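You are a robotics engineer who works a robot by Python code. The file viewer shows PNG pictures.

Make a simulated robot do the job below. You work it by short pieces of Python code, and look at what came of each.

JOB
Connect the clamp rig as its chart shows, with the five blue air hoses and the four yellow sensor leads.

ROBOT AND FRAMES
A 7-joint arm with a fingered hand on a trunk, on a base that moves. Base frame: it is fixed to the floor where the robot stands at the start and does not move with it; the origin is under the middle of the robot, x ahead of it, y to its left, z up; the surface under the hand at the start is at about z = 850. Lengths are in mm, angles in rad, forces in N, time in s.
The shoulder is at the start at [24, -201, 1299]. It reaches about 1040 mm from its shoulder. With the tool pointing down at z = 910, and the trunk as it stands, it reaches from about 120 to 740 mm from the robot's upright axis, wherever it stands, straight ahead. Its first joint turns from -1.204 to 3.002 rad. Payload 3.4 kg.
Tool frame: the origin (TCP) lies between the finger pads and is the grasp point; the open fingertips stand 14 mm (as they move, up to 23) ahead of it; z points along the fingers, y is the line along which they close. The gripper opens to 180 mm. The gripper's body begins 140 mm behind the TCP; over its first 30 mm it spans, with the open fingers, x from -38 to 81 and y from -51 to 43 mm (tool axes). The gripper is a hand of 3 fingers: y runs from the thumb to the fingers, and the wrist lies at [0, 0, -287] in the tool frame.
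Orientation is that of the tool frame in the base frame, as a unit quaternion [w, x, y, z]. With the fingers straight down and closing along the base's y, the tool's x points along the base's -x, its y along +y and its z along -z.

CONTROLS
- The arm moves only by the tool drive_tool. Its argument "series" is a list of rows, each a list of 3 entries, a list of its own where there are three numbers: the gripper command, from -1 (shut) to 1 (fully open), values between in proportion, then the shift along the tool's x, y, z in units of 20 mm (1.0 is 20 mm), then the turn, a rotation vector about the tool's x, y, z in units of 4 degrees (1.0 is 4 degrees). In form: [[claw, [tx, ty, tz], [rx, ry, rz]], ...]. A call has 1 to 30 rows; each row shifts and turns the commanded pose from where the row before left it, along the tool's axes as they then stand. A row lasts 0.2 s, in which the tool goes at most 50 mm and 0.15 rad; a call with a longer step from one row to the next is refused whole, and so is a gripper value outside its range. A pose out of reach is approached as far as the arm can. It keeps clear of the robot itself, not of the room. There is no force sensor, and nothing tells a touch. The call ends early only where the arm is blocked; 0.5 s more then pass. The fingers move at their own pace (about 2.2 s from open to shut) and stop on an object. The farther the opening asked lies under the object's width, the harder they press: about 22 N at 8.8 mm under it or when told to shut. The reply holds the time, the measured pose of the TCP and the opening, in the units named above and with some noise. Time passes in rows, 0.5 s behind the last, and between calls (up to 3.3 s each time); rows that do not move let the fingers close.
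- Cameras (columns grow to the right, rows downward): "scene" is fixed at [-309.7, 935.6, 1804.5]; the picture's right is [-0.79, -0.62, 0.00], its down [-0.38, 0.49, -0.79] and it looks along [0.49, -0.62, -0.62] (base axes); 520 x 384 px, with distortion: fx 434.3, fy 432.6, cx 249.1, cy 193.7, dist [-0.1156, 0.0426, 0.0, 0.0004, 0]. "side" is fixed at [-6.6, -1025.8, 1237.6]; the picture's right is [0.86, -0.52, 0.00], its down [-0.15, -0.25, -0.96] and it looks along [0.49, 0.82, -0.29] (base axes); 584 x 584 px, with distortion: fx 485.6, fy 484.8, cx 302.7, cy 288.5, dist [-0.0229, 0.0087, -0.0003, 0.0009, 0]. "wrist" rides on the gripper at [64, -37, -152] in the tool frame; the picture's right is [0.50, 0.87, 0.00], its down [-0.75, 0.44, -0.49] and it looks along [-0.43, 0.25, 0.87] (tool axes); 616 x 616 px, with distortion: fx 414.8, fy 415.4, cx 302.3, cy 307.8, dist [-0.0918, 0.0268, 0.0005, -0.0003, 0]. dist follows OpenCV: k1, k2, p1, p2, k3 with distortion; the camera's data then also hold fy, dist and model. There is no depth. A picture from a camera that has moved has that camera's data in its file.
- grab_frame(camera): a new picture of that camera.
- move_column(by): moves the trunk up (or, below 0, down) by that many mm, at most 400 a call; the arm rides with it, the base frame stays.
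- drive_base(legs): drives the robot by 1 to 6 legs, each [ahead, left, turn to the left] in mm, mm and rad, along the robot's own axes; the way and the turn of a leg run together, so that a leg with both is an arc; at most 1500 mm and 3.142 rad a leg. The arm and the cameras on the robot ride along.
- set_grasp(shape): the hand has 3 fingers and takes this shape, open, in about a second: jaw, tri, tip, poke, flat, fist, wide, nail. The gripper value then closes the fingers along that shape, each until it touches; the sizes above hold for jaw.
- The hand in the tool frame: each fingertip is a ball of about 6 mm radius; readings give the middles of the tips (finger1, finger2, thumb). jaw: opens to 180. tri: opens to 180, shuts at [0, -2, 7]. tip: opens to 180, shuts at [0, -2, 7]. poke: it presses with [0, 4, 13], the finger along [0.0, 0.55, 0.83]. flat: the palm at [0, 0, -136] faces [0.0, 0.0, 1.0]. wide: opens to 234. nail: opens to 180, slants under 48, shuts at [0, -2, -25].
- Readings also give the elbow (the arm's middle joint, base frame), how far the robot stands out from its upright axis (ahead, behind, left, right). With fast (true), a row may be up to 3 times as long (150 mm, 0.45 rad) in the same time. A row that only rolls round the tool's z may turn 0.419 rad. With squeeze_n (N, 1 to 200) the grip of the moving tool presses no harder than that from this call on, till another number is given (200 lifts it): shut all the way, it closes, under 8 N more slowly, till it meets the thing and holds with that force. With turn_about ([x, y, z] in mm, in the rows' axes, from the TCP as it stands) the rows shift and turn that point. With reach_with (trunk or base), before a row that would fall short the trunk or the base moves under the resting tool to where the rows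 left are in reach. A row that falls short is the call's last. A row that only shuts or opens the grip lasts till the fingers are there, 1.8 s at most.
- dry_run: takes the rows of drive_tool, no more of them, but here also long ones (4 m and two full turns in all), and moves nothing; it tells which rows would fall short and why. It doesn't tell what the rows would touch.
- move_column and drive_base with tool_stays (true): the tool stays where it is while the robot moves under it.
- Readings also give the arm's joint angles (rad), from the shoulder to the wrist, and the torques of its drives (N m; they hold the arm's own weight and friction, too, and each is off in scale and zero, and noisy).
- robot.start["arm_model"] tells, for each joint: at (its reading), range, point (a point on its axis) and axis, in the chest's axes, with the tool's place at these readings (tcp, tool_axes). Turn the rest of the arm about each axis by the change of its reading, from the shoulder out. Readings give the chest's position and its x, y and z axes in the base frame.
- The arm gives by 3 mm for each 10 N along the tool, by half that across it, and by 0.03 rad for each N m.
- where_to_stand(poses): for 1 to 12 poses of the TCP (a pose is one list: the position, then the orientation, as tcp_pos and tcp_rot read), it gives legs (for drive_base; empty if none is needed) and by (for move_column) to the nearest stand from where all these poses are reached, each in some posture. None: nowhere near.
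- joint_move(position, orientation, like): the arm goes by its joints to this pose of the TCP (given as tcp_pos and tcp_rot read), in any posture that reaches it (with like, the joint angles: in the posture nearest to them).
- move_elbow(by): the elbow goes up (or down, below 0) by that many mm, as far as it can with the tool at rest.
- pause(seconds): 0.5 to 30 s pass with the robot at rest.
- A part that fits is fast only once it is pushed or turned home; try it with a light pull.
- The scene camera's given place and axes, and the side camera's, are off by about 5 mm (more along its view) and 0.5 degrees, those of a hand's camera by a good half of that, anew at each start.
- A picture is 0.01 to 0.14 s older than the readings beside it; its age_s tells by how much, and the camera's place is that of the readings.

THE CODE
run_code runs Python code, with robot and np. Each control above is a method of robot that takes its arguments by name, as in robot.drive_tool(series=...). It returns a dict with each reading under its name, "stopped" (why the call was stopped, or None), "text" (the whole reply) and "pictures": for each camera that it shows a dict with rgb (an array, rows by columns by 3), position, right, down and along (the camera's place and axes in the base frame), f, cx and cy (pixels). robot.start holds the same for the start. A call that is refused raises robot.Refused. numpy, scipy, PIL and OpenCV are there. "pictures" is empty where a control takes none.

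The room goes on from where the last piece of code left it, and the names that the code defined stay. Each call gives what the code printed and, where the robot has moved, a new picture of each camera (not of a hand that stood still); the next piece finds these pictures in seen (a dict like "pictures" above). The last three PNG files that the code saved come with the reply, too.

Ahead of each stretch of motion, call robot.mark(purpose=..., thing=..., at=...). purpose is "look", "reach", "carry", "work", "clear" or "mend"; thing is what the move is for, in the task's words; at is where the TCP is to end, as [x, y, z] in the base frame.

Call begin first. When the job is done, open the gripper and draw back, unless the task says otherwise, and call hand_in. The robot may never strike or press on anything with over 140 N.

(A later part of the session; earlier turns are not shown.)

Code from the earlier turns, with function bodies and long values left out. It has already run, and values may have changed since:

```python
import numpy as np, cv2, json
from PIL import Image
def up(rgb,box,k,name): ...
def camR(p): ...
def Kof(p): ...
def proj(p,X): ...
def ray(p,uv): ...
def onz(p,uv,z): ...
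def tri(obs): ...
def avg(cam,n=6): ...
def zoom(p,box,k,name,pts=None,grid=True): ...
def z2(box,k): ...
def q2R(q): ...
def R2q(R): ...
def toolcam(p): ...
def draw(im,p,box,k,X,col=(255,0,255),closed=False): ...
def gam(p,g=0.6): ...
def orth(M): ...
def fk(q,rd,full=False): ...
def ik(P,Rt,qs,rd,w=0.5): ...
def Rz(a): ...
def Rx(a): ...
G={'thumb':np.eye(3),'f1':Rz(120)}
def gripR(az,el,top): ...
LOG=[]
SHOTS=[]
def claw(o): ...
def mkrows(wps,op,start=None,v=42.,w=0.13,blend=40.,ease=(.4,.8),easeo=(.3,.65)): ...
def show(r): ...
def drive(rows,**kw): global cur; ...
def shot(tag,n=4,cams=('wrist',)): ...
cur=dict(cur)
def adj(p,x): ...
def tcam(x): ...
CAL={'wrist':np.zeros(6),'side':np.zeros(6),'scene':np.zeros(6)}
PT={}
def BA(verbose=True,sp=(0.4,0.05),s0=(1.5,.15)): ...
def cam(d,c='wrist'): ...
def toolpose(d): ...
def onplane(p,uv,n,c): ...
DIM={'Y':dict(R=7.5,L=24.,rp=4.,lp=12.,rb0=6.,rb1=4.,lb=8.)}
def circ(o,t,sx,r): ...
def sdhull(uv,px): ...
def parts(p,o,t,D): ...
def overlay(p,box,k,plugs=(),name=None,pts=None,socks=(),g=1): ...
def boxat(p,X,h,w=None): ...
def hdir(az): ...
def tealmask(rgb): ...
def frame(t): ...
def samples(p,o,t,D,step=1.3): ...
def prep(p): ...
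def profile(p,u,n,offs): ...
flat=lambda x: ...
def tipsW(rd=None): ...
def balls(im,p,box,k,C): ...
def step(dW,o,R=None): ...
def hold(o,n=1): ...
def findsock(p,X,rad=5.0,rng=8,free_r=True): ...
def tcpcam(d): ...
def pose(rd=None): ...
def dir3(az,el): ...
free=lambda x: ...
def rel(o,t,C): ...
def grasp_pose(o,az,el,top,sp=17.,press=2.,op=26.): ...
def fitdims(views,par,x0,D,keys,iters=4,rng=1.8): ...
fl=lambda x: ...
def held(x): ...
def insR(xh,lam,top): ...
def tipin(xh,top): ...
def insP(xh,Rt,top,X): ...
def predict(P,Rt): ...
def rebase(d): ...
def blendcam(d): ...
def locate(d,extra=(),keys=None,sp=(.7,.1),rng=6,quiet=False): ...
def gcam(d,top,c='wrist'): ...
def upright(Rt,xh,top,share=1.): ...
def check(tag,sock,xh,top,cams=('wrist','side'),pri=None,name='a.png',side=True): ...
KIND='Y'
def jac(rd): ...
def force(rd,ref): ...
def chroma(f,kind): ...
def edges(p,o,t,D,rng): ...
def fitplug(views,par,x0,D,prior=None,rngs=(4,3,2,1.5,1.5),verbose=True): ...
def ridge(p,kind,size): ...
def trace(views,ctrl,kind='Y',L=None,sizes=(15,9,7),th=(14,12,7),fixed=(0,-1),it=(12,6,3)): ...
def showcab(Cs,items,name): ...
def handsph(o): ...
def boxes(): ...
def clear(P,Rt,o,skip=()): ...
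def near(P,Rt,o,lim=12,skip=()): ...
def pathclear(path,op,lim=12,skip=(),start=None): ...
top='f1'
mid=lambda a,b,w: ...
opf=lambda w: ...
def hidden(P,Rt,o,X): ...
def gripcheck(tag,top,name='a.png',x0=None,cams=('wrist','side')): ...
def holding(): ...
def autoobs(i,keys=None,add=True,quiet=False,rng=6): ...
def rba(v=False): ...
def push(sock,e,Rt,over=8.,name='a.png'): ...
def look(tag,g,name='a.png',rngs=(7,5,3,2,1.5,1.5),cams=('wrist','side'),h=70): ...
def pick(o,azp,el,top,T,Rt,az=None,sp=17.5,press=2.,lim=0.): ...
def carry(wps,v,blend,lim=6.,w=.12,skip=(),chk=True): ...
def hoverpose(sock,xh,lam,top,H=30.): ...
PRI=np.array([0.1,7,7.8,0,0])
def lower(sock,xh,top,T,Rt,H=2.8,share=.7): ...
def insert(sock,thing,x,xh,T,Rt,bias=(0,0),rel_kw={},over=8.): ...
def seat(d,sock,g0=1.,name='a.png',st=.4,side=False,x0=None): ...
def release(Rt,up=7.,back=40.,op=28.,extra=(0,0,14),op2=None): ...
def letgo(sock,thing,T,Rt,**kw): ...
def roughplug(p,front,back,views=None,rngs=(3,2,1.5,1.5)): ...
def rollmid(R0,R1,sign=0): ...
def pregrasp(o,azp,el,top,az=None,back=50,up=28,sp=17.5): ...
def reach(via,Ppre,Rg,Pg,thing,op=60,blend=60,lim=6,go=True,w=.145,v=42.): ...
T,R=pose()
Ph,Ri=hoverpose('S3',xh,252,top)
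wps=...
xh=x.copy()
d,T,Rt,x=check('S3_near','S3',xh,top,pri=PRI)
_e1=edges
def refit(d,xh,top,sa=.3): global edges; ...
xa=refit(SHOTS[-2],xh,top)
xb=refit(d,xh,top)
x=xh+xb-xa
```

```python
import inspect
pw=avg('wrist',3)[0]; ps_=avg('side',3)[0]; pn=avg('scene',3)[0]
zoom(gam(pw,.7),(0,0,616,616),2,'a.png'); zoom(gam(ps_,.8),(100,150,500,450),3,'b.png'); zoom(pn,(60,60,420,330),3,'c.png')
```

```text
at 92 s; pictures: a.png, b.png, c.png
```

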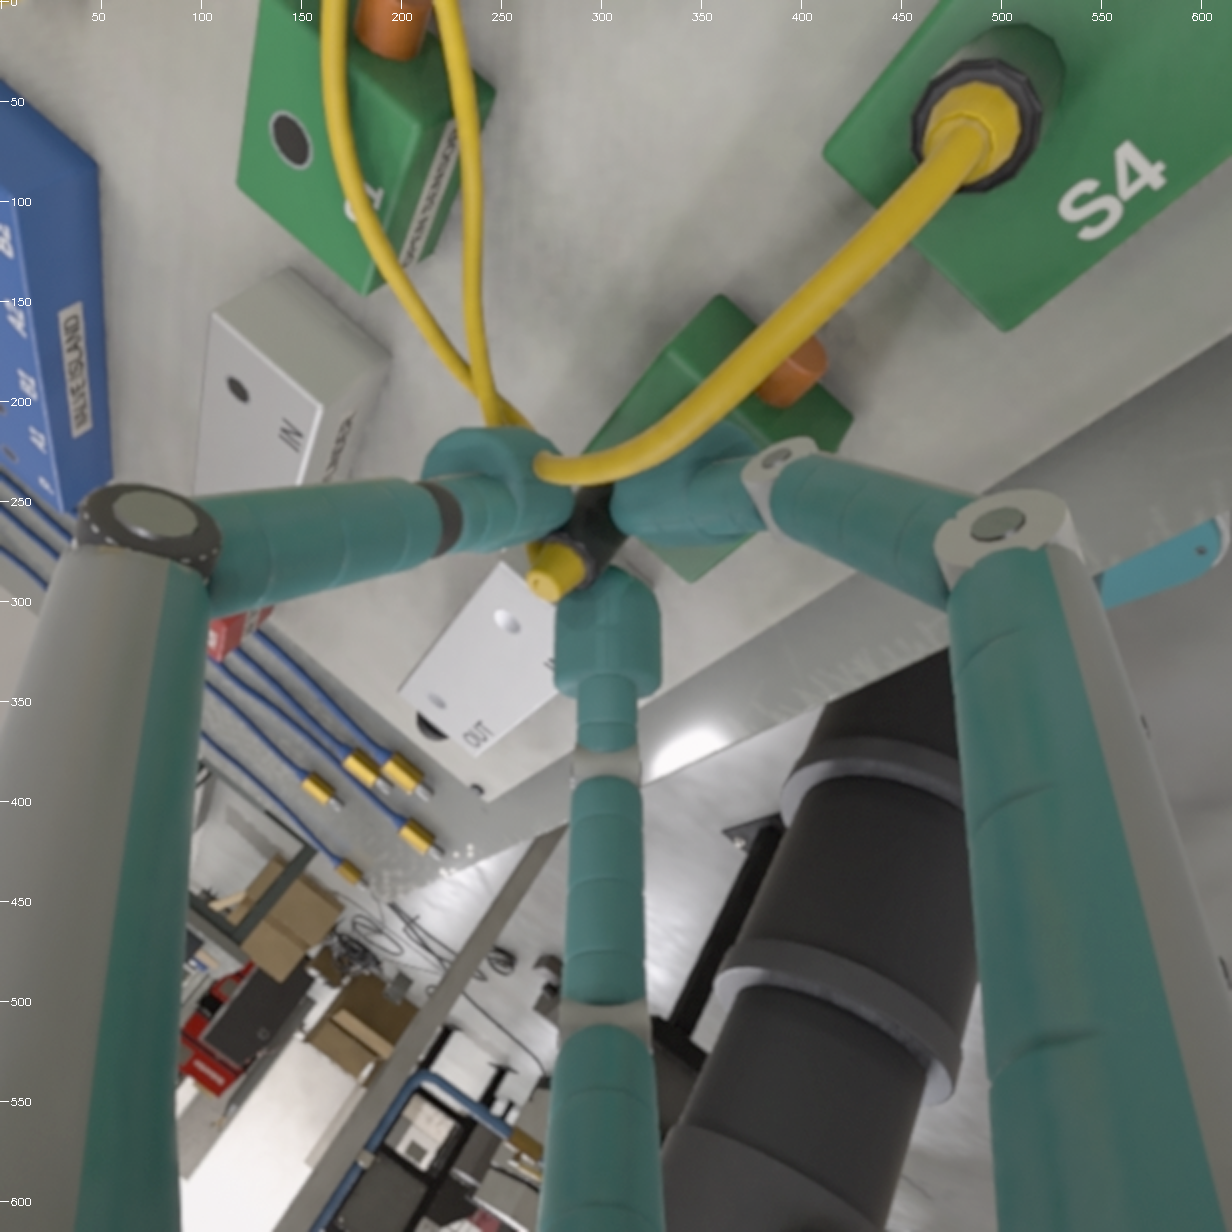

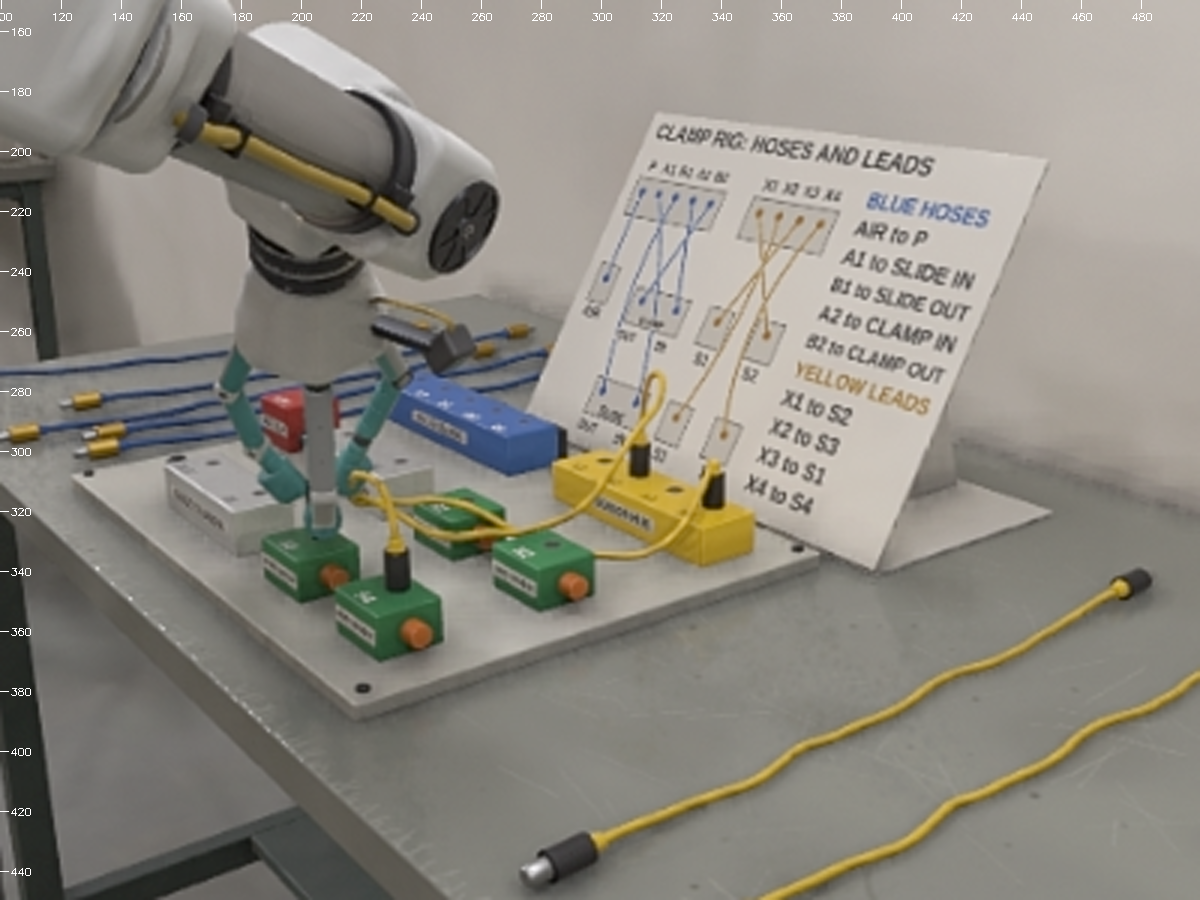

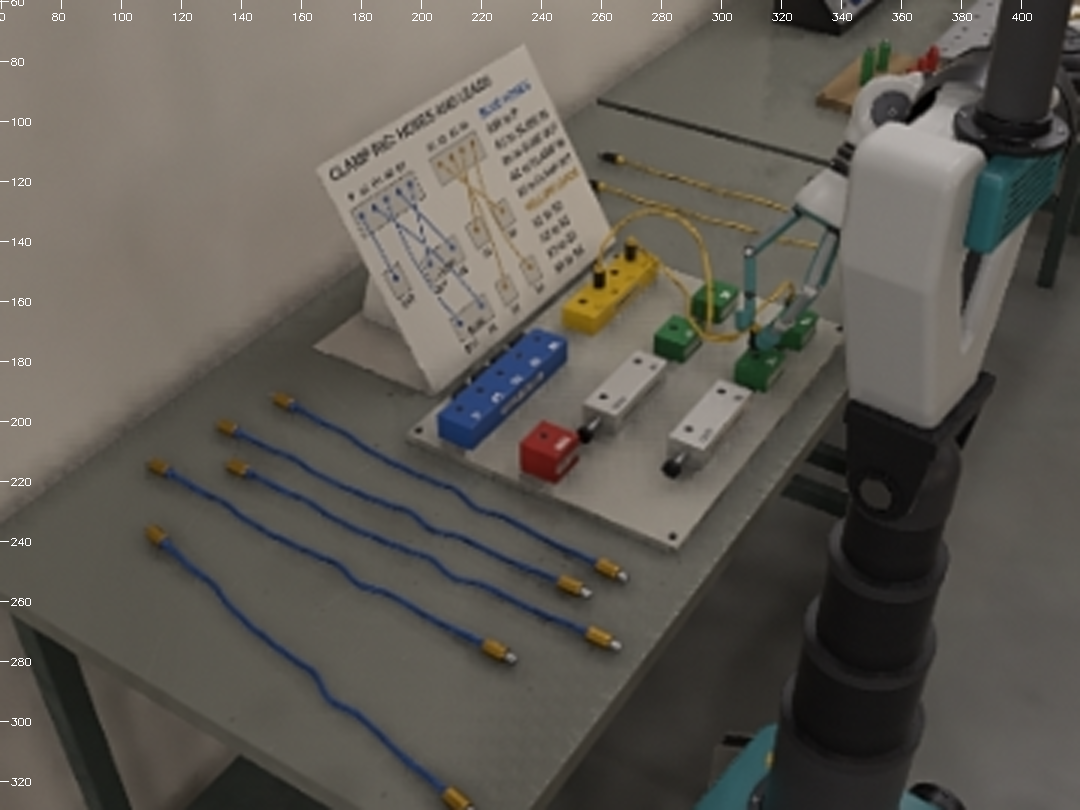

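```python
print(d['tag'],T,x,xh,cur['opening'] if 'opening' in cur else [k for k in cur])
pc=d['pc']
par=lambda y:(PT['S4']+[y[0],y[1],0],np.array([0,0,-1.]))
y=fitplug([pc],par,[0,0],DIM['Y'],rngs=(5,3,2,1.5)); o,t=par(y)
a=overlay(pc,(420,0,560,140),6,[(o,t,DIM['Y']),(PT['S4'],t,DIM['Y'])],'a.png',g=.6)
print(T+Rt@tipin(x,top)-PT['S3'], np.array(cur['fingertips'])@G[top])
```

```text
S3_near [ 275.75 -200.67  928.83] [ 0.24  5.45  7.95 34.76 -0.6 ] [ 0.24  5.49  7.96 34.79 -0.59] 11.3
fit [-0.19  0.43] n [214] med 0.27 sd [0.03 0.04]
[1.61 0.6  3.6 ] [[  0.1  -11.03   7.3 ]
 [ 14.4    6.35   7.7 ]
 [-10.79   6.92   7.6 ]]
at 92 s; pictures: a.png
```

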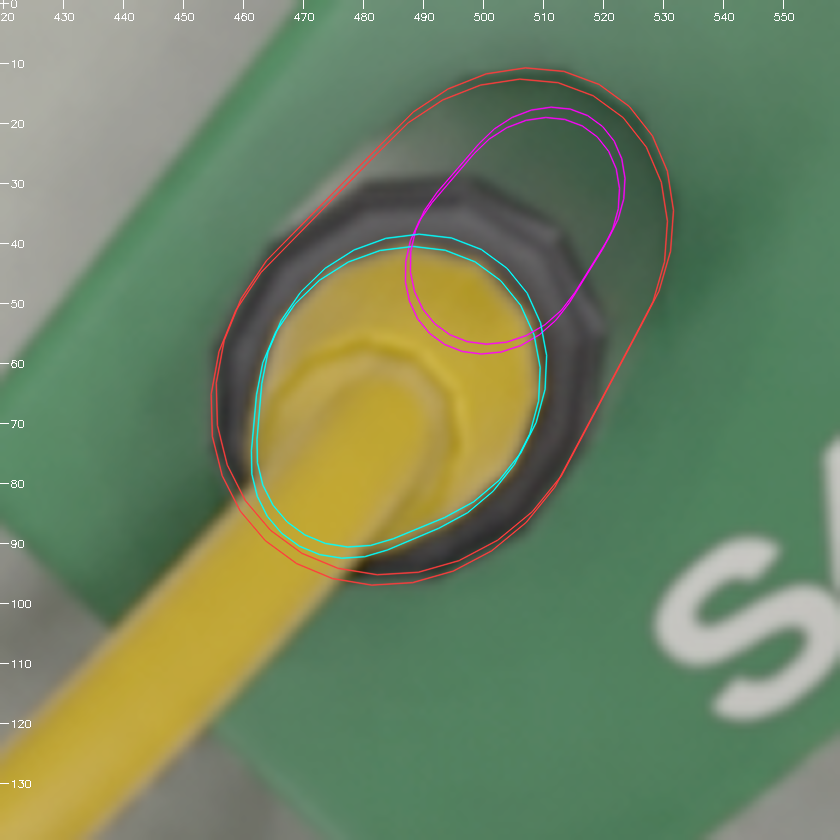

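```python
e=np.array([1.7,.45,3.6]); ref0=dict(cur)
robot.mark(purpose="work",thing="push the yellow lead's plug into S3",at=(T-e-[0,0,12]).tolist())
drive([step([-e[0],-e[1],-1.],13,Rt),step([0,0,-1.6],13,Rt),step([0,0,-3.],13,Rt),step([0,0,-4.],13,Rt)])
print('F',force(cur,ref0))
d=rebase(shot('S3_start',4,('wrist','side'))); T,Rt,pc=locate(d); x2=refit(d,xh,top); o,t=held(x2)
print('tip - S3',T+Rt@tipin(x2,top)-PT['S3'],np.array(cur['fingertips'])@G[top],cur['opening'])
gw=gcam(d,top); gs=gcam(d,top,'side')
a=overlay(gw,(242,190,358,306),6,[(o,t,DIM[KIND])],g=.6); b=overlay(gs,boxat(gs,o,25),14,[(o,t,DIM[KIND])],g=.6,pts=proj(cam(d,'side'),PT['S3']))[:696]
Image.fromarray(np.hstack([a,b])).save('a.png')
```

```text
t 93.6 stopped None tcp [273.4, -200.8, 918.8] [-0.274, 0.743, -0.601, -0.105] open 12.4 tips [[9.5, 5.6, 7.3], [-12.6, 8.0, 7.9], [0.0, -13.2, 6.6]]
   q [1.707, 1.733, -2.304, 2.325, -1.553, 0.695, 0.19] tq [2.9, -0.81, 5.85, 3.86, 0.5, -0.23, 0.05] elbow [-14.0, -584.6, 1288.9] chest [3.6, -6.6, 1312.6]
F [-0.23 -0.04  2.18]
locate ['S1', 'CIN', 'SOUT'] shift [ 0.1  -0.15 -0.29] turn [ 0.01 -0.05  0.02] res [[0.1, -0.1], [-0.1, 0.2], [-0.1, -0.1]]
fit [-0.5   6.2   7.95 34.78 -0.63] n [16] med 0.00 sd [0.25 0.47 0.39 0.3  0.3 ]
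tip - S3 [ 0.04  0.83 -5.95] [[  0.1  -11.03   7.3 ]
 [ 13.23   6.91   7.9 ]
 [-11.43   6.6    6.6 ]] 12.4
at 94 s; pictures: scene, wrist, side, a.png
```

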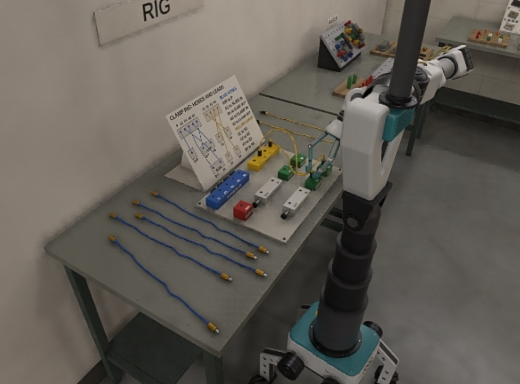

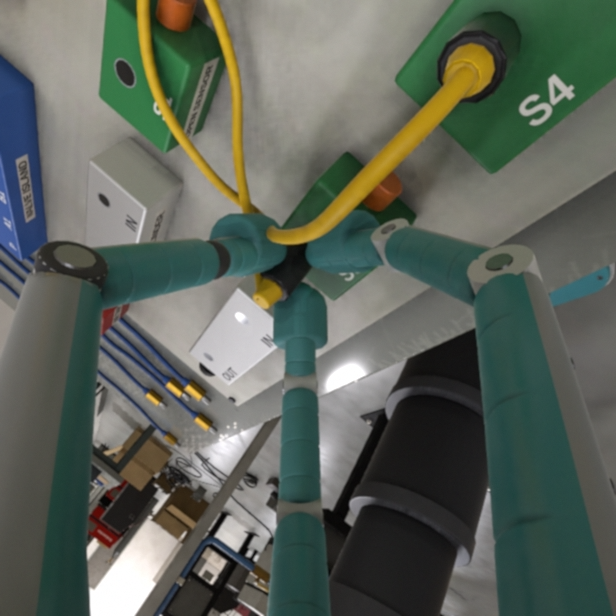

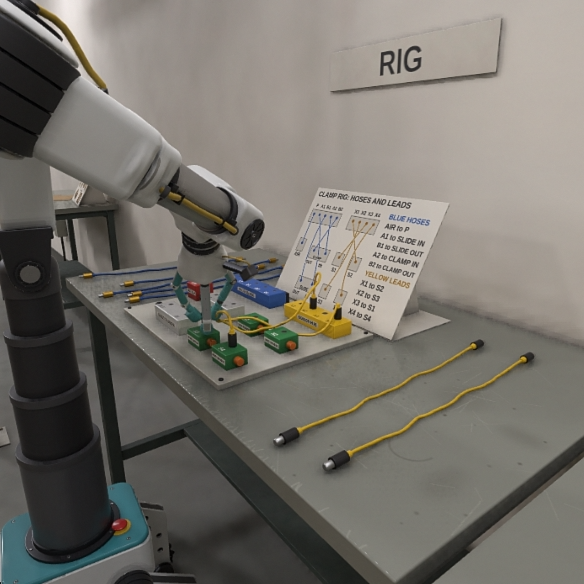

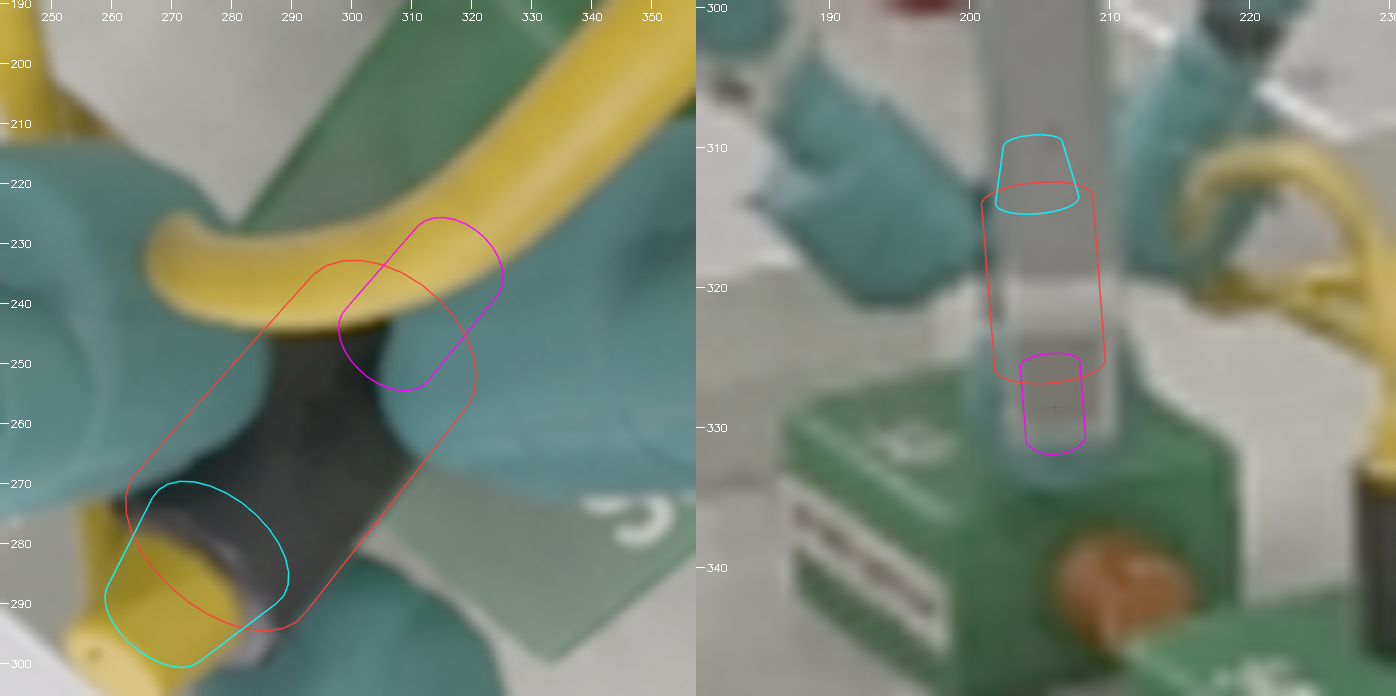

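```python
def refit2(d,x0,top,sa=3.,rngs=(6,4,3,2,1.5,1.5)):
    global edges
    def e2(p,o,t,D,rng):
        q,u,n,w,k=_e1(p,o,t,D,rng); return q,u,n,w*(q@t<-10),k
    o0,t0=held(x0)
    par=lambda y:(held([*x0[:3],y[2],y[3]])[0]+t0*y[4]+np.array([y[0],0,0])+y[1]*np.cross(t0,[1,0,0]),held([*x0[:3],y[2],y[3]])[1])
    edges=e2
    try: y=fitplug([gcam(d,top)],par,[0,0,x0[3],x0[4],-5],DIM[KIND],prior=lambda y:np.r_[y[0]/.6,y[1]/.6,(y[2:4]-x0[3:])/sa],rngs=rngs)
    finally: edges=_e1
    o,t=par(y); return np.r_[o-17*t,y[2:4]]
x2=refit2(d,xh,top); o,t=held(x2); print(x2,'tip - S3',T+Rt@tipin(x2,top)-PT['S3'],np.degrees(Rt@G[top]@t)[:2]); rel(o,t,np.array(cur['fingertips'])@G[top])
d0=[q for q in SHOTS if q['tag']=='S3_near'][-1]
a=overlay(gcam(d0,top),(232,200,348,316),6,[(*held(x),DIM[KIND])],g=.6); b=overlay(gw,(232,200,348,316),6,[(o,t,DIM[KIND])],g=.6)
Image.fromarray(np.hstack([a,b])).save('a.png')
pn=avg('scene',6)[0]; pn_=adj(pn,CAL['scene']); ow=T+Rt@G[top]@o; tw=Rt@G[top]@t
Image.fromarray(np.hstack([overlay(pn_,boxat(pn_,ow,20),16,[],g=.6),overlay(pn_,boxat(pn_,ow,20),16,[(ow,tw,DIM[KIND])],g=.6)])).save('b.png')
```

```text
fit [-0.92  0.59 36.55 -0.6  -5.78] n [58] med 0.04 sd [0.3  0.53 1.78 1.61 0.49]
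[-0.62  9.27  3.55 36.55 -0.6 ] tip - S3 [-0.12  0.   -0.56] [-0.12 -2.38]
   s -1.9 side -1.6 up 14.0 dist 14.1
   s -12.2 side -13.9 up -1.4 dist 13.9
   s -12.8 side 10.7 up 0.8 dist 10.8
at 94 s; pictures: a.png, b.png
```

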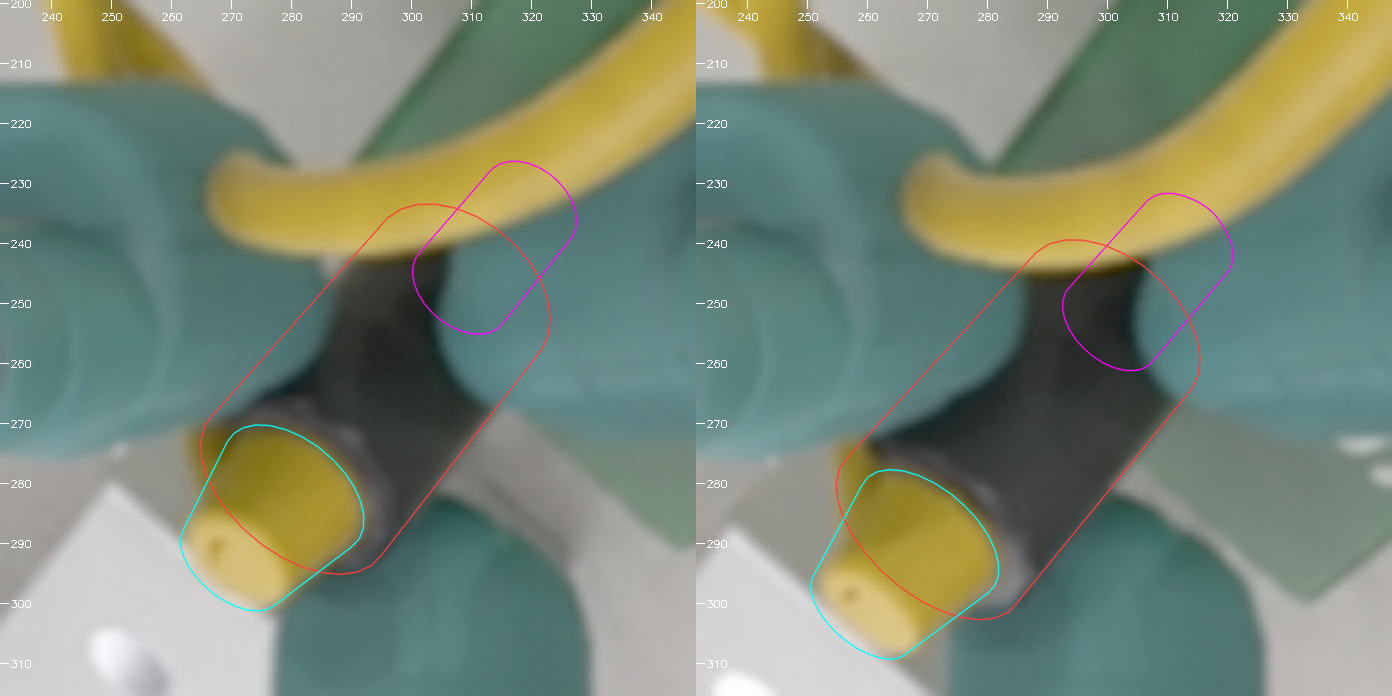

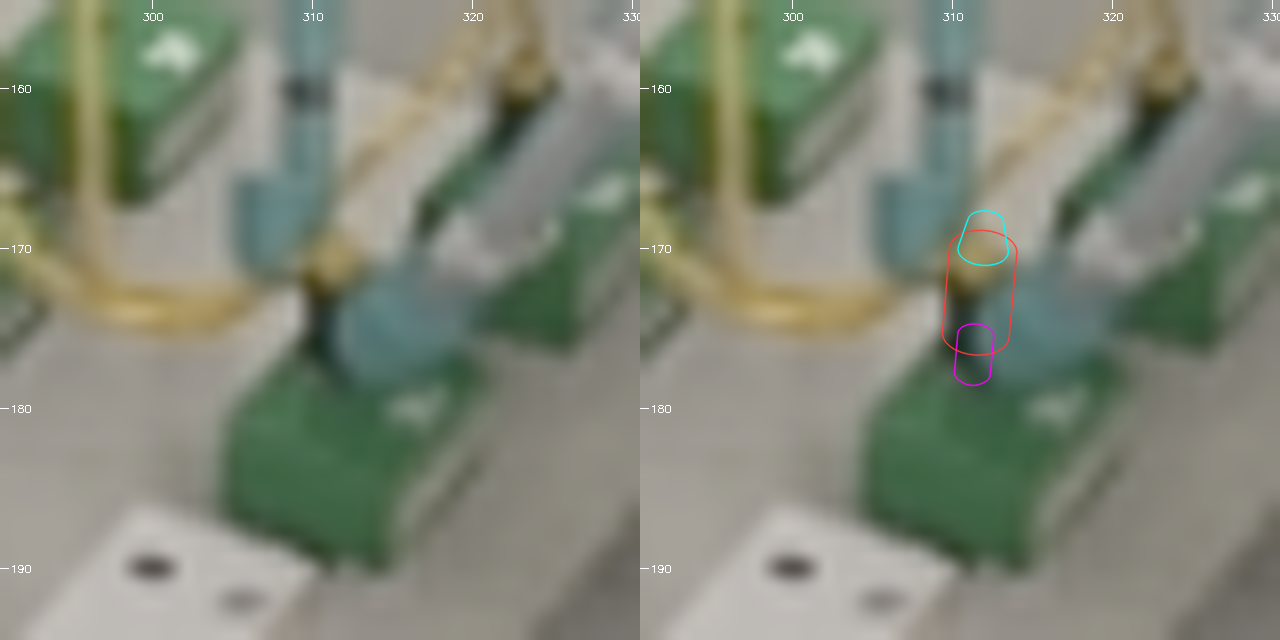

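```python
dr_=hdir(252)
drive([step([0,0,0],9.7,Rt),step(dr_*.2+[0,0,-1.5],9.7,Rt),step(dr_*.3+[0,0,-3.5],9.7,Rt),step(dr_*.2+[0,0,-3.5],9.7,Rt)])
print('F',force(cur,ref0))
d=rebase(shot('S3_mid',4,('wrist','side'))); T,Rt,pc=locate(d); x3=refit2(d,x2+np.r_[-5*held(x2)[1]*-1,0,0],top); o,t=held(x3)
print(x3,'tip - S3',T+Rt@tipin(x3,top)-PT['S3'],np.degrees(Rt@G[top]@t)[:2],cur['opening']); rel(o,t,np.array(cur['fingertips'])@G[top])
gw=gcam(d,top); gs=gcam(d,top,'side')
a=overlay(gw,(222,210,338,326),6,[(o,t,DIM[KIND])],g=.6); b=overlay(gs,boxat(gs,o,25),14,[(o,t,DIM[KIND])],g=.6,pts=proj(cam(d,'side'),PT['S3']))[:696]
Image.fromarray(np.hstack([a,b])).save('a.png')
```

```text
t 95.1 stopped None tcp [272.9, -202.0, 911.8] [-0.276, 0.743, -0.601, -0.105] open 11.1 tips [[6.0, 2.6, 5.9], [-11.7, 7.9, 8.4], [-0.7, -13.0, 8.3]]
   q [1.688, 1.716, -2.321, 2.307, -1.557, 0.656, 0.176] tq [1.83, -1.74, 4.58, 3.87, 0.08, 0.17, 0.14] elbow [-6.4, -582.9, 1294.0] chest [3.2, -7.9, 1315.4]
F [-0.22 -2.71  7.7 ]
locate ['S1', 'CIN', 'SOUT'] shift [ 0.95 -0.49  0.03] turn [ 0.05 -0.06  0.  ] res [[0.0, -0.1], [-0.1, 0.1], [-0.0, -0.1]]
fit [ 0.51  0.03 38.43 -3.99 -8.12] n [64] med 0.26 sd [0.31 0.54 2.02 1.76 0.48]
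[-0.08 11.15  1.06 38.43 -3.99] tip - S3 [ 0.26 -2.04 -3.88] [ 2.65 -5.04] 11.1
   s -2.2 side -1.5 up 10.7 dist 10.8
   s -9.1 side -13.2 up -2.0 dist 13.4
   s -8.1 side 10.3 up -0.3 dist 10.3
at 95 s; pictures: scene, wrist, side, a.png
```

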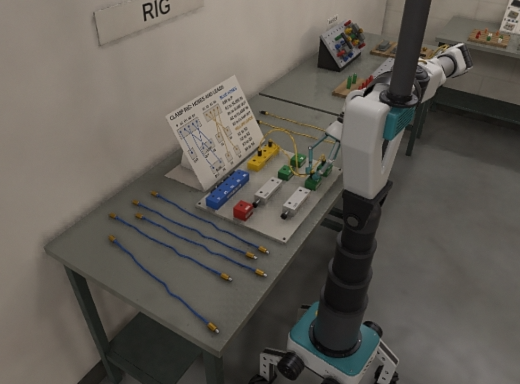

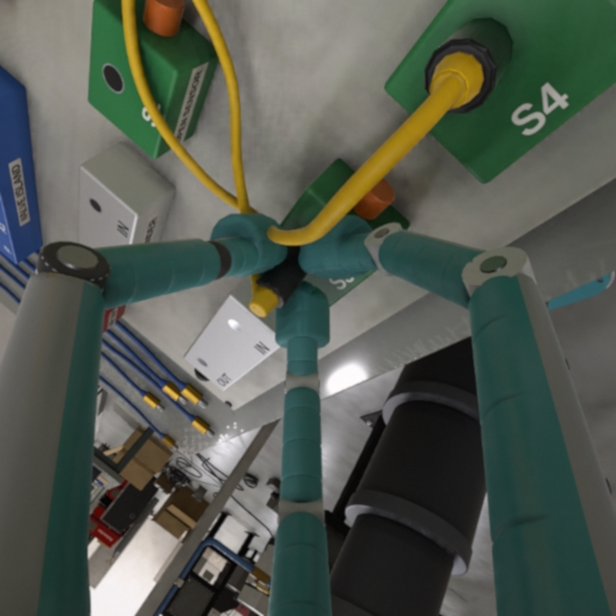

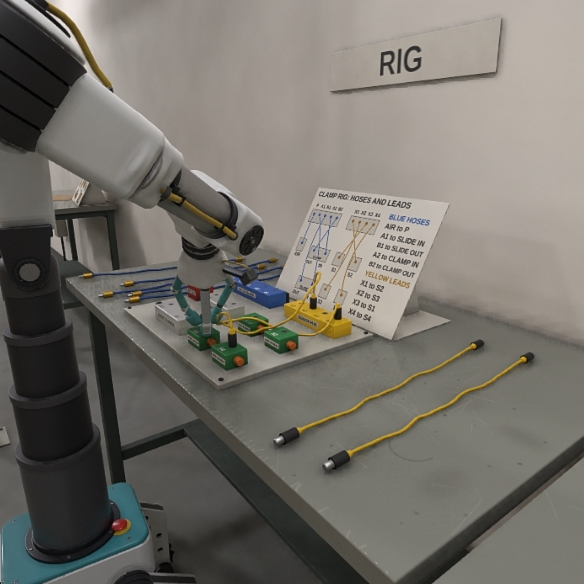

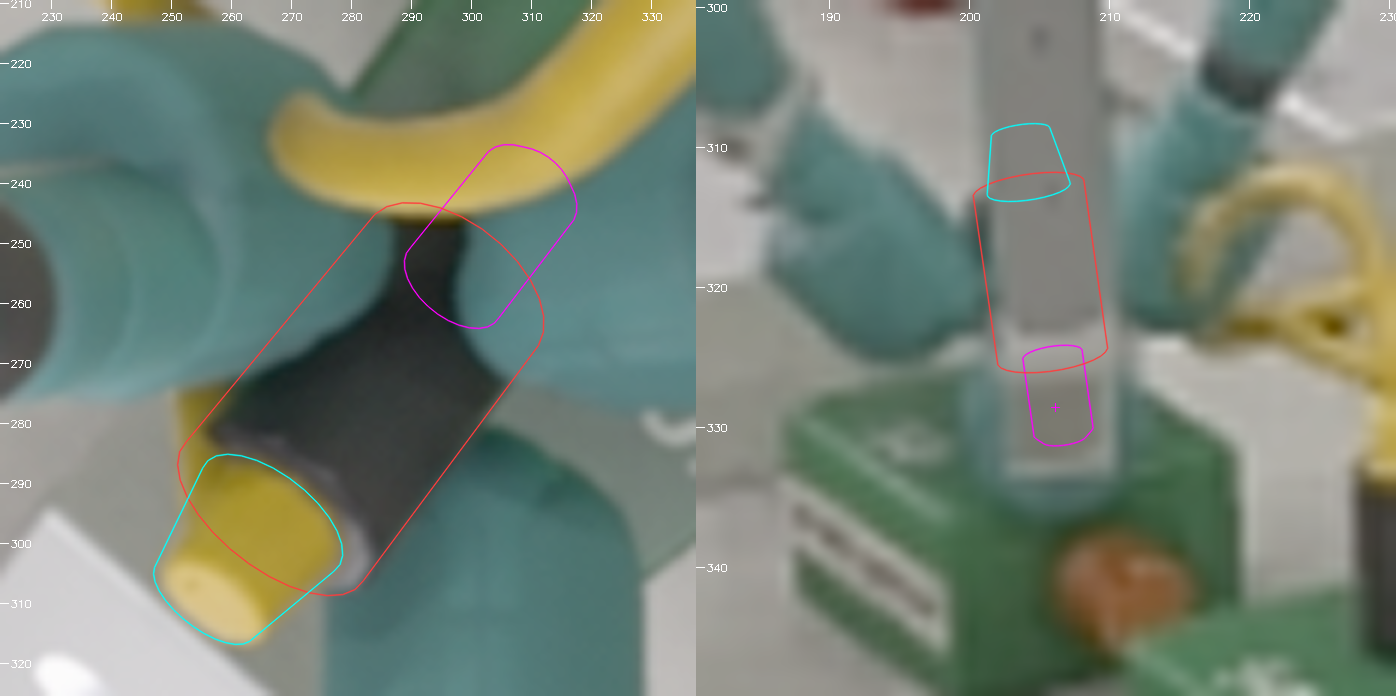

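```python
print('tips - S3',T+np.array(cur['fingertips'])@Rt.T-PT['S3'])
def seat2(d,sock,g0,st=3.,sl=.5,back=-8,rngs=(6,4,3,2,1.5,1.5)):
    global edges
    def e2(p,o,t,D,rng):
        q,u,n,w,k=_e1(p,o,t,D,rng); return q,u,n,w*(q@t<back),k
    def par(x):
        t=np.array([np.radians(x[1]),np.radians(x[2]),-1]); t/=np.linalg.norm(t); return PT[sock]+[x[3],x[4],0]-t*x[0],t
    edges=e2
    try: x=fitplug([d['pc']],par,g0,DIM[KIND],prior=lambda y:np.r_[y[1:3]/st,y[3:5]/sl],rngs=rngs)
    finally: edges=_e1
    return x,par(x)
ims=[]
for dd,g0 in (([q for q in SHOTS if q['tag']=='S3_start'][-1],11),(d,8)):
    xs,(o,t)=seat2(dd,'S3',[g0,0,0,0,0]); ims.append(overlay(dd['pc'],(232,226,328,322),7,[(o,t,DIM[KIND])],g=.5))
Image.fromarray(np.hstack(ims)).save('a.png')
pn=avg('scene',8)[0]; pn_=adj(pn,CAL['scene'])
Image.fromarray(np.hstack([overlay(pn_,boxat(pn_,o,20),16,[],g=.6),overlay(pn_,boxat(pn_,o,20),16,[(o,t,DIM[KIND])],g=.6)])).save('b.png')
for l in LOG[-40:]:
    f=np.array(l['fingertips']); print(round(l['time'],1) if 'time' in l else '',l['opening'],np.round(np.linalg.norm(f[1]-f[2]),1),np.round(l['tcp_pos']))
```

```text
tips - S3 [[ -4.07 -10.94  11.01]
 [-13.2    4.5   16.09]
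 [  9.46  -2.11  16.74]]
fit [11.2   0.22 -2.8   0.09  0.09] n [61] med 0.05 sd [0.72 0.59 1.49 0.33 0.49]
fit [ 6.8   2.8  -5.25 -0.2   0.14] n [62] med 0.21 sd [0.67 0.86 1.71 0.42 0.49]
 69.1 70.5 [ 309. -420.  929.]
 28.2 34.8 [ 261. -426.  870.]
 12.1 24.3 [ 260. -426.  868.]
 0.1 9.0 [ 250. -425.  918.]
 17.5 21.4 [ 261. -425.  866.]
 5.1 14.6 [ 257. -426.  889.]
 24.4 33.1 [ 263. -423.  869.]
 17.0 23.0 [ 261. -421.  867.]
 17.0 22.9 [ 261. -422.  882.]
 17.0 21.7 [ 281. -301.  956.]
 17.1 21.7 [ 283. -301.  930.]
 16.8 21.7 [ 280. -299.  920.]
 17.5 22.1 [ 281. -300.  914.]
 18.3 20.7 [ 281. -301.  910.]
 16.9 23.2 [ 281. -300.  914.]
 16.3 23.2 [ 280. -300.  913.]
 17.9 21.9 [ 280. -299.  910.]
 49.4 55.9 [ 265. -316.  965.]
 59.5 61.6 [ 536. -382.  922.]
 19.2 22.8 [ 568. -403.  866.]
 19.8 24.6 [ 571. -406.  891.]
 19.8 22.8 [ 533. -273.  956.]
 19.5 22.8 [ 530. -272.  928.]
 20.9 20.9 [ 533. -273.  909.]
 42.2 47.4 [ 538. -269.  967.]
 60.0 62.2 [ 748. -431.  919.]
 15.9 24.2 [ 790. -418.  866.]
 15.5 25.0 [ 785. -422.  894.]
 16.1 23.8 [ 520. -192.  954.]
 16.1 23.8 [ 522. -193.  927.]
 16.8 23.1 [ 523. -192.  912.]
 17.6 22.3 [ 525. -192.  908.]
 39.2 44.7 [ 537. -184.  963.]
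 59.1 63.4 [ 289. -474.  921.]
 18.4 24.1 [ 250. -489.  866.]
 17.8 22.4 [ 254. -485.  892.]
 12.3 25.2 [ 275. -202.  955.]
 11.3 25.2 [ 276. -202.  930.]
 12.4 24.7 [ 273. -201.  919.]
 11.1 23.6 [ 273. -202.  912.]
at 95 s; pictures: a.png, b.png
```

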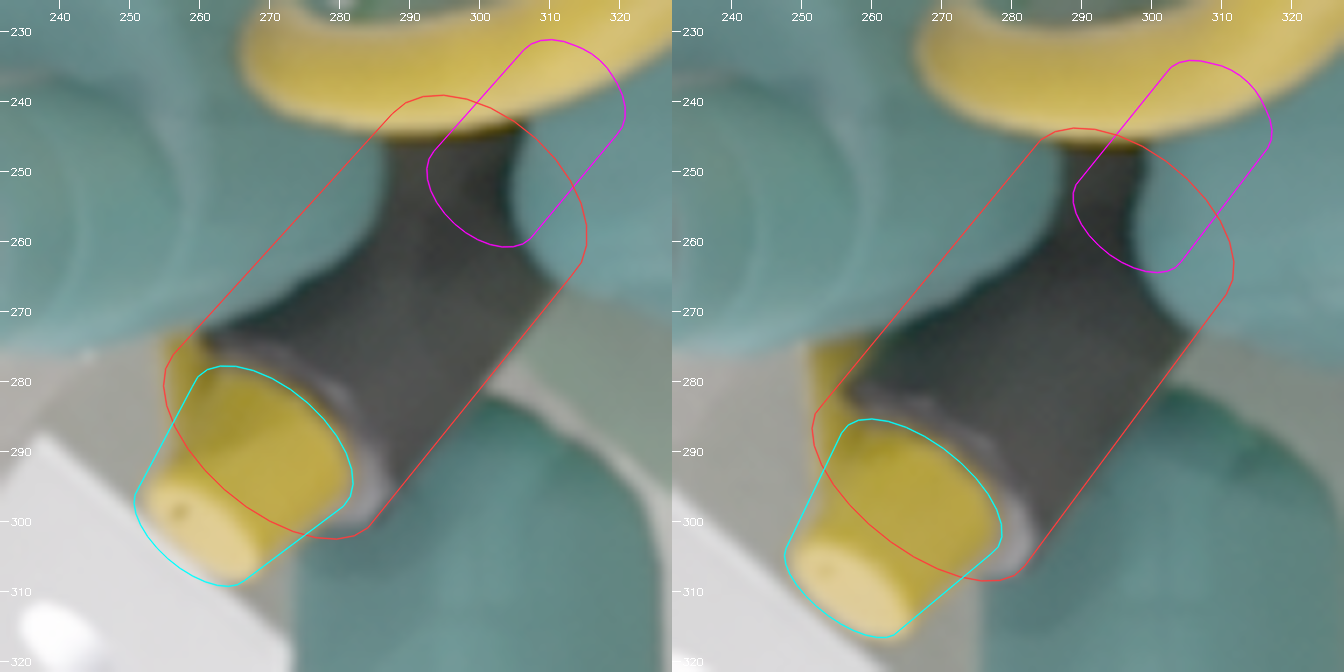

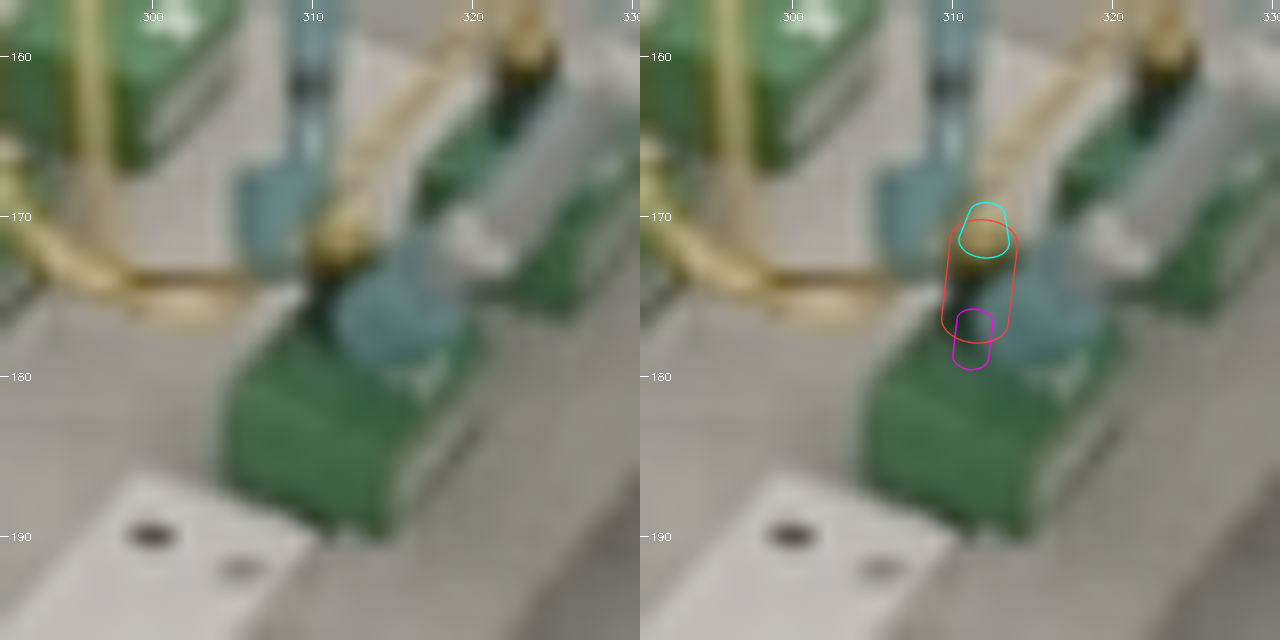

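```python
dS=[q for q in SHOTS if q['tag']=='S3_start'][-1]; dN=[q for q in SHOTS if q['tag']=='S3_near'][-1]
d=rebase(shot('S3_mid',12,('wrist','side','scene'))); T,Rt,pc=locate(d)
for g0 in ([11.2,-2.7,.85,0,0],[9,0,-2,0,0],[5,5,-8,0,0]):
    xs,(o,t)=seat2(d,'S3',g0,st=10,rngs=(2,1.5,1.5,1.5,1.5))
ims=[]
for dd,c0 in ((dN,(270,294)),(dS,(259,301)),(d,(256,310))):
    im=dd['wrist']['rgb'].astype(float); x0,y0=c0[0]-18,c0[1]-26
    cr=cv2.resize(im[y0:y0+42,x0:x0+46],None,fx=10,fy=10,interpolation=cv2.INTER_CUBIC)
    m=((cr[...,0]>185)&(cr[...,0]-cr[...,2]>45)).astype(np.uint8)
    print(im[c0[1],c0[0]],im[c0[1]-10,c0[0]+8])
    lum=cr[...,0]; th=(im[c0[1]+1,c0[0],0]+im[c0[1]-10,c0[0]+8,0])/2
    m=((lum>th)&(cr[...,0]-cr[...,2]>40)).astype(np.uint8); cs=max(cv2.findContours(m,cv2.RETR_EXTERNAL,cv2.CHAIN_APPROX_NONE)[0],key=len); el=cv2.fitEllipse(cs); print(np.round(el[1],1),el[1][0]/el[1][1],el[2])
    v=np.clip(cr,0,255).astype(np.uint8).copy(); cv2.ellipse(v,el,(255,0,255),1); ims.append(v)
Image.fromarray(np.hstack(ims)).save('a.png')
for nm,dd,g in (('start',dS,[11.2,.22,-2.8]),('A',d,[6.8,2.8,-5.25]),('B',d,[11.2,-2.7,.85])):
    t=np.array([np.radians(g[1]),np.radians(g[2]),-1]); t/=np.linalg.norm(t); e_=PT['S3']-t*(g[0]+31.6); v=e_-dd['pc']['position']; print(nm,'cos',v@t/np.linalg.norm(v),'dist',np.linalg.norm(v),proj(dd['pc'],e_))
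```

```text
locate ['S1', 'CIN', 'SOUT'] shift [ 0.95 -0.49  0.03] turn [ 0.05 -0.06  0.  ] res [[0.0, -0.1], [-0.1, 0.1], [-0.0, -0.1]]
fit [ 9.32  0.42 -0.62  0.17 -0.  ] n [34] med 0.00 sd [1.61 0.92 3.4  0.48 0.5 ]
fit [ 6.58  3.35 -6.19  0.11  0.08] n [63] med 0.14 sd [0.62 0.89 1.7  0.43 0.49]
fit [ 5.74  3.87 -8.54  0.11  0.09] n [62] med 0.14 sd [0.58 0.94 1.75 0.43 0.49]
[189. 157.  75.] [117.  94.  14.]
[117.5 188.1] 0.6244389967285048 125.38050842285156
[194. 163.  84.] [137. 111.  22.]
[ 94.6 180.9] 0.5230727376960426 128.17654418945312
[199. 168.  93.] [134. 108.  20.]
[ 89.9 183.9] 0.4885721360451897 126.29255676269531
start cos 0.4970605244568453 dist 162.1949306448783 [[259.16 301.9 ]]
A cos 0.43550034582385916 dist 163.3283719828784 [[255.65 309.21]]
B cos 0.5289081434873365 dist 157.0682500722709 [[246.33 306.55]]
at 95 s; pictures: a.png
```

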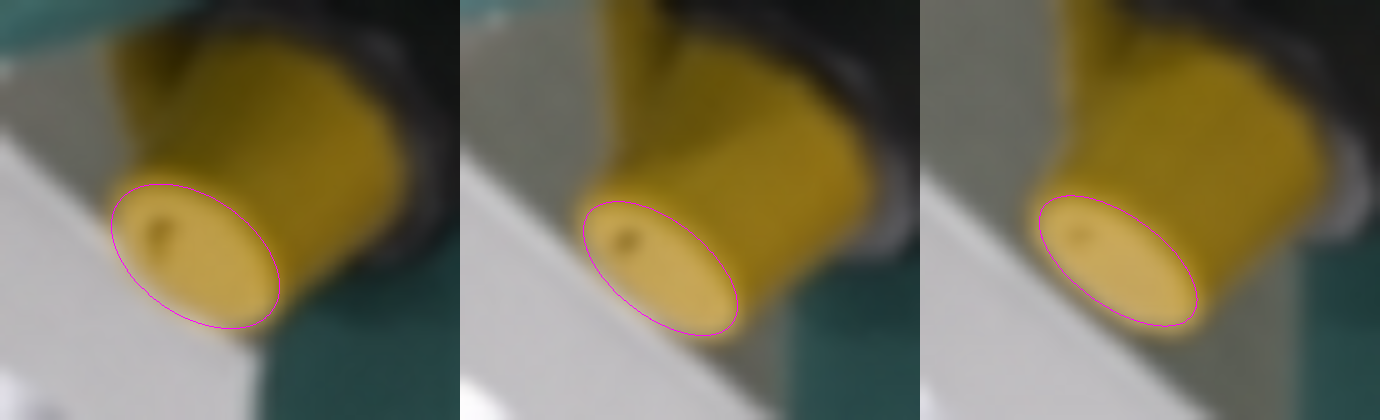

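```python
for l in LOG[-34:]:
    if l['opening']<30:
        f=np.array(l['fingertips'])@G['f1']; print(l['opening'],np.round(l['tcp_pos']),np.round(f,1).tolist())
print([k for k in cur]); print(cur['text'])
for q in SHOTS[-22:]: print(q['tag'],end=', ')
```

```text
24.4 [ 263. -423.  869.] [[0.7, -19.6, 7.4], [16.3, 9.8, 6.9], [-16.8, 9.5, 7.5]]
17.0 [ 261. -421.  867.] [[0.0, -5.3, 3.4], [11.9, 4.9, 5.6], [-11.1, 6.2, 6.3]]
17.0 [ 261. -422.  882.] [[0.0, -5.3, 3.4], [11.8, 6.6, 5.6], [-11.1, 6.2, 6.3]]
17.0 [ 281. -301.  956.] [[-1.2, -5.1, 4.3], [10.6, 6.7, 6.4], [-11.1, 6.2, 6.3]]
17.1 [ 283. -301.  930.] [[0.5, -5.9, 3.2], [10.6, 6.7, 6.4], [-11.1, 6.2, 6.3]]
16.8 [ 280. -299.  920.] [[-1.1, -5.7, 4.2], [10.6, 6.7, 6.4], [-11.1, 6.2, 6.3]]
17.5 [ 281. -300.  914.] [[-0.9, -4.5, 3.8], [10.0, 8.0, 5.9], [-12.1, 7.2, 5.6]]
18.3 [ 281. -301.  910.] [[-1.1, -4.2, 4.0], [10.0, 8.0, 5.9], [-10.6, 6.6, 5.8]]
16.9 [ 281. -300.  914.] [[-1.0, -4.6, 4.0], [12.6, 6.5, 5.9], [-10.6, 6.6, 5.8]]
16.3 [ 280. -300.  913.] [[-1.1, -7.2, 6.0], [12.6, 6.5, 5.9], [-10.6, 6.6, 5.8]]
17.9 [ 280. -299.  910.] [[-0.4, -3.7, 4.0], [11.2, 8.0, 6.4], [-10.6, 6.6, 5.8]]
19.2 [ 568. -403.  866.] [[0.2, -8.0, 3.8], [12.3, 5.0, 6.6], [-10.5, 6.5, 6.3]]
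19.8 [ 571. -406.  891.] [[-0.9, -6.9, 4.3], [12.9, 7.0, 6.6], [-11.7, 6.4, 5.6]]
19.8 [ 533. -273.  956.] [[-0.5, -6.2, 4.6], [11.1, 5.7, 6.0], [-11.7, 6.4, 5.6]]
19.5 [ 530. -272.  928.] [[-0.0, -6.7, 4.0], [11.1, 5.7, 6.0], [-11.7, 6.4, 5.6]]
20.9 [ 533. -273.  909.] [[0.3, -3.2, 2.7], [10.6, 8.8, 5.1], [-10.2, 6.2, 5.7]]
15.9 [ 790. -418.  866.] [[-0.4, -6.5, 5.1], [12.5, 5.9, 7.0], [-11.7, 6.6, 6.3]]
15.5 [ 785. -422.  894.] [[0.4, -7.6, 5.3], [12.4, 6.5, 6.5], [-12.6, 7.4, 6.5]]
16.1 [ 520. -192.  954.] [[0.7, -7.7, 4.7], [11.1, 5.8, 7.5], [-12.6, 7.4, 6.5]]
16.1 [ 522. -193.  927.] [[0.7, -7.7, 4.7], [11.1, 5.8, 7.5], [-12.6, 7.4, 6.5]]
16.8 [ 523. -192.  912.] [[-0.7, -4.0, 3.8], [10.8, 8.9, 6.8], [-12.2, 6.7, 6.2]]
17.6 [ 525. -192.  908.] [[-0.1, -4.1, 4.2], [10.8, 8.9, 6.8], [-11.3, 6.1, 6.0]]
18.4 [ 250. -489.  866.] [[0.3, -7.0, 4.4], [13.1, 5.3, 5.0], [-10.9, 6.4, 6.0]]
17.8 [ 254. -485.  892.] [[1.2, -6.5, 4.4], [11.5, 7.5, 6.2], [-10.9, 6.4, 6.0]]
12.3 [ 275. -202.  955.] [[0.7, -10.7, 6.8], [14.4, 6.3, 7.7], [-10.8, 6.9, 7.6]]
11.3 [ 276. -202.  930.] [[0.1, -11.0, 7.3], [14.4, 6.3, 7.7], [-10.8, 6.9, 7.6]]
12.4 [ 273. -201.  919.] [[0.1, -11.0, 7.3], [13.2, 6.9, 7.9], [-11.4, 6.6, 6.6]]
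11.1 [ 273. -202.  912.] [[-0.7, -6.5, 5.9], [12.7, 6.2, 8.4], [-10.9, 7.1, 8.3]]
['stopped', 'text', 'time_s', 'tcp_pos', 'tcp_rot', 'opening', 'shape', 'fingertips', 'joint angles', 'joint torques', 'elbow', "joints allow a turn about the tool's z of", 'trunk travel left (down, up)', 'robot x, y, heading', 'stands out', 'chest position', 'chest axes', 'pictures']
time_s: 95.1
tcp_pos: [272.9, -202.0, 911.8]
tcp_rot: [-0.276, 0.743, -0.601, -0.105]
opening: 11.1
shape: jaw
fingertips: [[6.0, 2.6, 5.9], [-11.7, 7.9, 8.4], [-0.7, -13.0, 8.3]]
joint angles: [1.688, 1.716, -2.321, 2.307, -1.557, 0.656, 0.176]
joint torques: [1.83, -1.74, 4.58, 3.87, 0.08, 0.17, 0.14]
elbow: [-6.4, -582.9, 1294.0]
joints allow a turn about the tool's z of: [2.793, -3.142]
trunk travel left (down, up): [-419.0, 123.0]
robot x, y, heading: [3.8, 0.4, -0.003]
stands out: [328.0, 258.0, 239.0, 669.0]
chest position: [3.2, -7.9, 1315.4]
chest axes: [[1.0, 0.0, -0.0096], [0.0, 1.0, 0.0057], [0.0096, -0.0057, 0.9999]]
Y1f_pre, Y1f_closed, X4_hover, X4_near, X4_near2, X4_home, X4_left, Y2f_pre, Y2f_closed, X2_hover, X2_hover2, X2_near, X2_home, X2_home2, X2_left, Y2n_pre, Y2n_closed, S3_hover, S3_near, S3_start, S3_mid, S3_mid,
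at 95 s; pictures: none, as the robot has not moved
```

```python
robot.mark(purpose="mend",thing="grip the yellow lead's plug in S3 higher after it slid in the fingers",at=(T+[0,0,8]).tolist())
drive([step([0,0,1.8],9.7,Rt),step([0,0,.5],21,Rt),step([-.3,.2,3.5],21,Rt),step([-.2,.1,3.4],21,Rt),step([0,0,0],21,Rt)]+hold(13,2))
print('F',force(cur,ref0))
d=rebase(shot('S3_regrip',6,('wrist','side'))); T,Rt,pc=locate(d); xs,(o,t)=seat2(d,'S3',[6.5,2,-4,0,0],st=5)
C=T+np.array(cur['fingertips'])@Rt.T; rel(o,t,C); print(np.array(cur['fingertips'])@G[top],C-PT['S3'])
ps=cam(d,'side')
Image.fromarray(np.hstack([overlay(pc,(232,200,348,316),6,[(o,t,DIM[KIND])],g=.6),overlay(ps,boxat(ps,o,25),14,[(o,t,DIM[KIND])],g=.6)[:696]])).save('a.png')
```

```text
t 97.9 stopped None tcp [272.4, -203.0, 919.9] [-0.274, 0.743, -0.601, -0.106] open 15.2 tips [[4.8, 2.1, 5.8], [-10.9, 9.6, 7.1], [0.3, -12.4, 6.1]]
   q [1.543, 1.716, -2.161, 2.325, -1.541, 0.661, 0.187] tq [4.42, 0.53, 6.5, 5.22, 0.66, -0.55, 0.11] elbow [-3.6, -588.7, 1298.6] chest [3.6, -7.5, 1314.9]
F [ 0.06  1.09 -1.92]
locate ['S1', 'CIN', 'SOUT'] shift [0.13 0.22 0.04] turn [ 0.01 -0.06 -0.01] res [[0.1, -0.0], [-0.2, 0.2], [-0.0, -0.1]]
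fit [ 7.25  4.91 -2.21 -0.06  0.07] n [49] med 0.00 sd [0.76 0.91 1.67 0.45 0.49]
   s -12.0 side -1.3 up 11.0 dist 11.1
   s -17.9 side -13.5 up 0.0 dist 13.5
   s -17.1 side 10.9 up 3.6 dist 11.5
[[ -0.58  -5.21   5.8 ]
 [ 13.76   4.64   7.1 ]
 [-10.89   5.94   6.1 ]] [[ -4.66  -9.87  19.35]
 [-15.55   3.01  23.83]
 [  8.05  -4.13  25.36]]
at 98 s; pictures: scene, wrist, side, a.png
```

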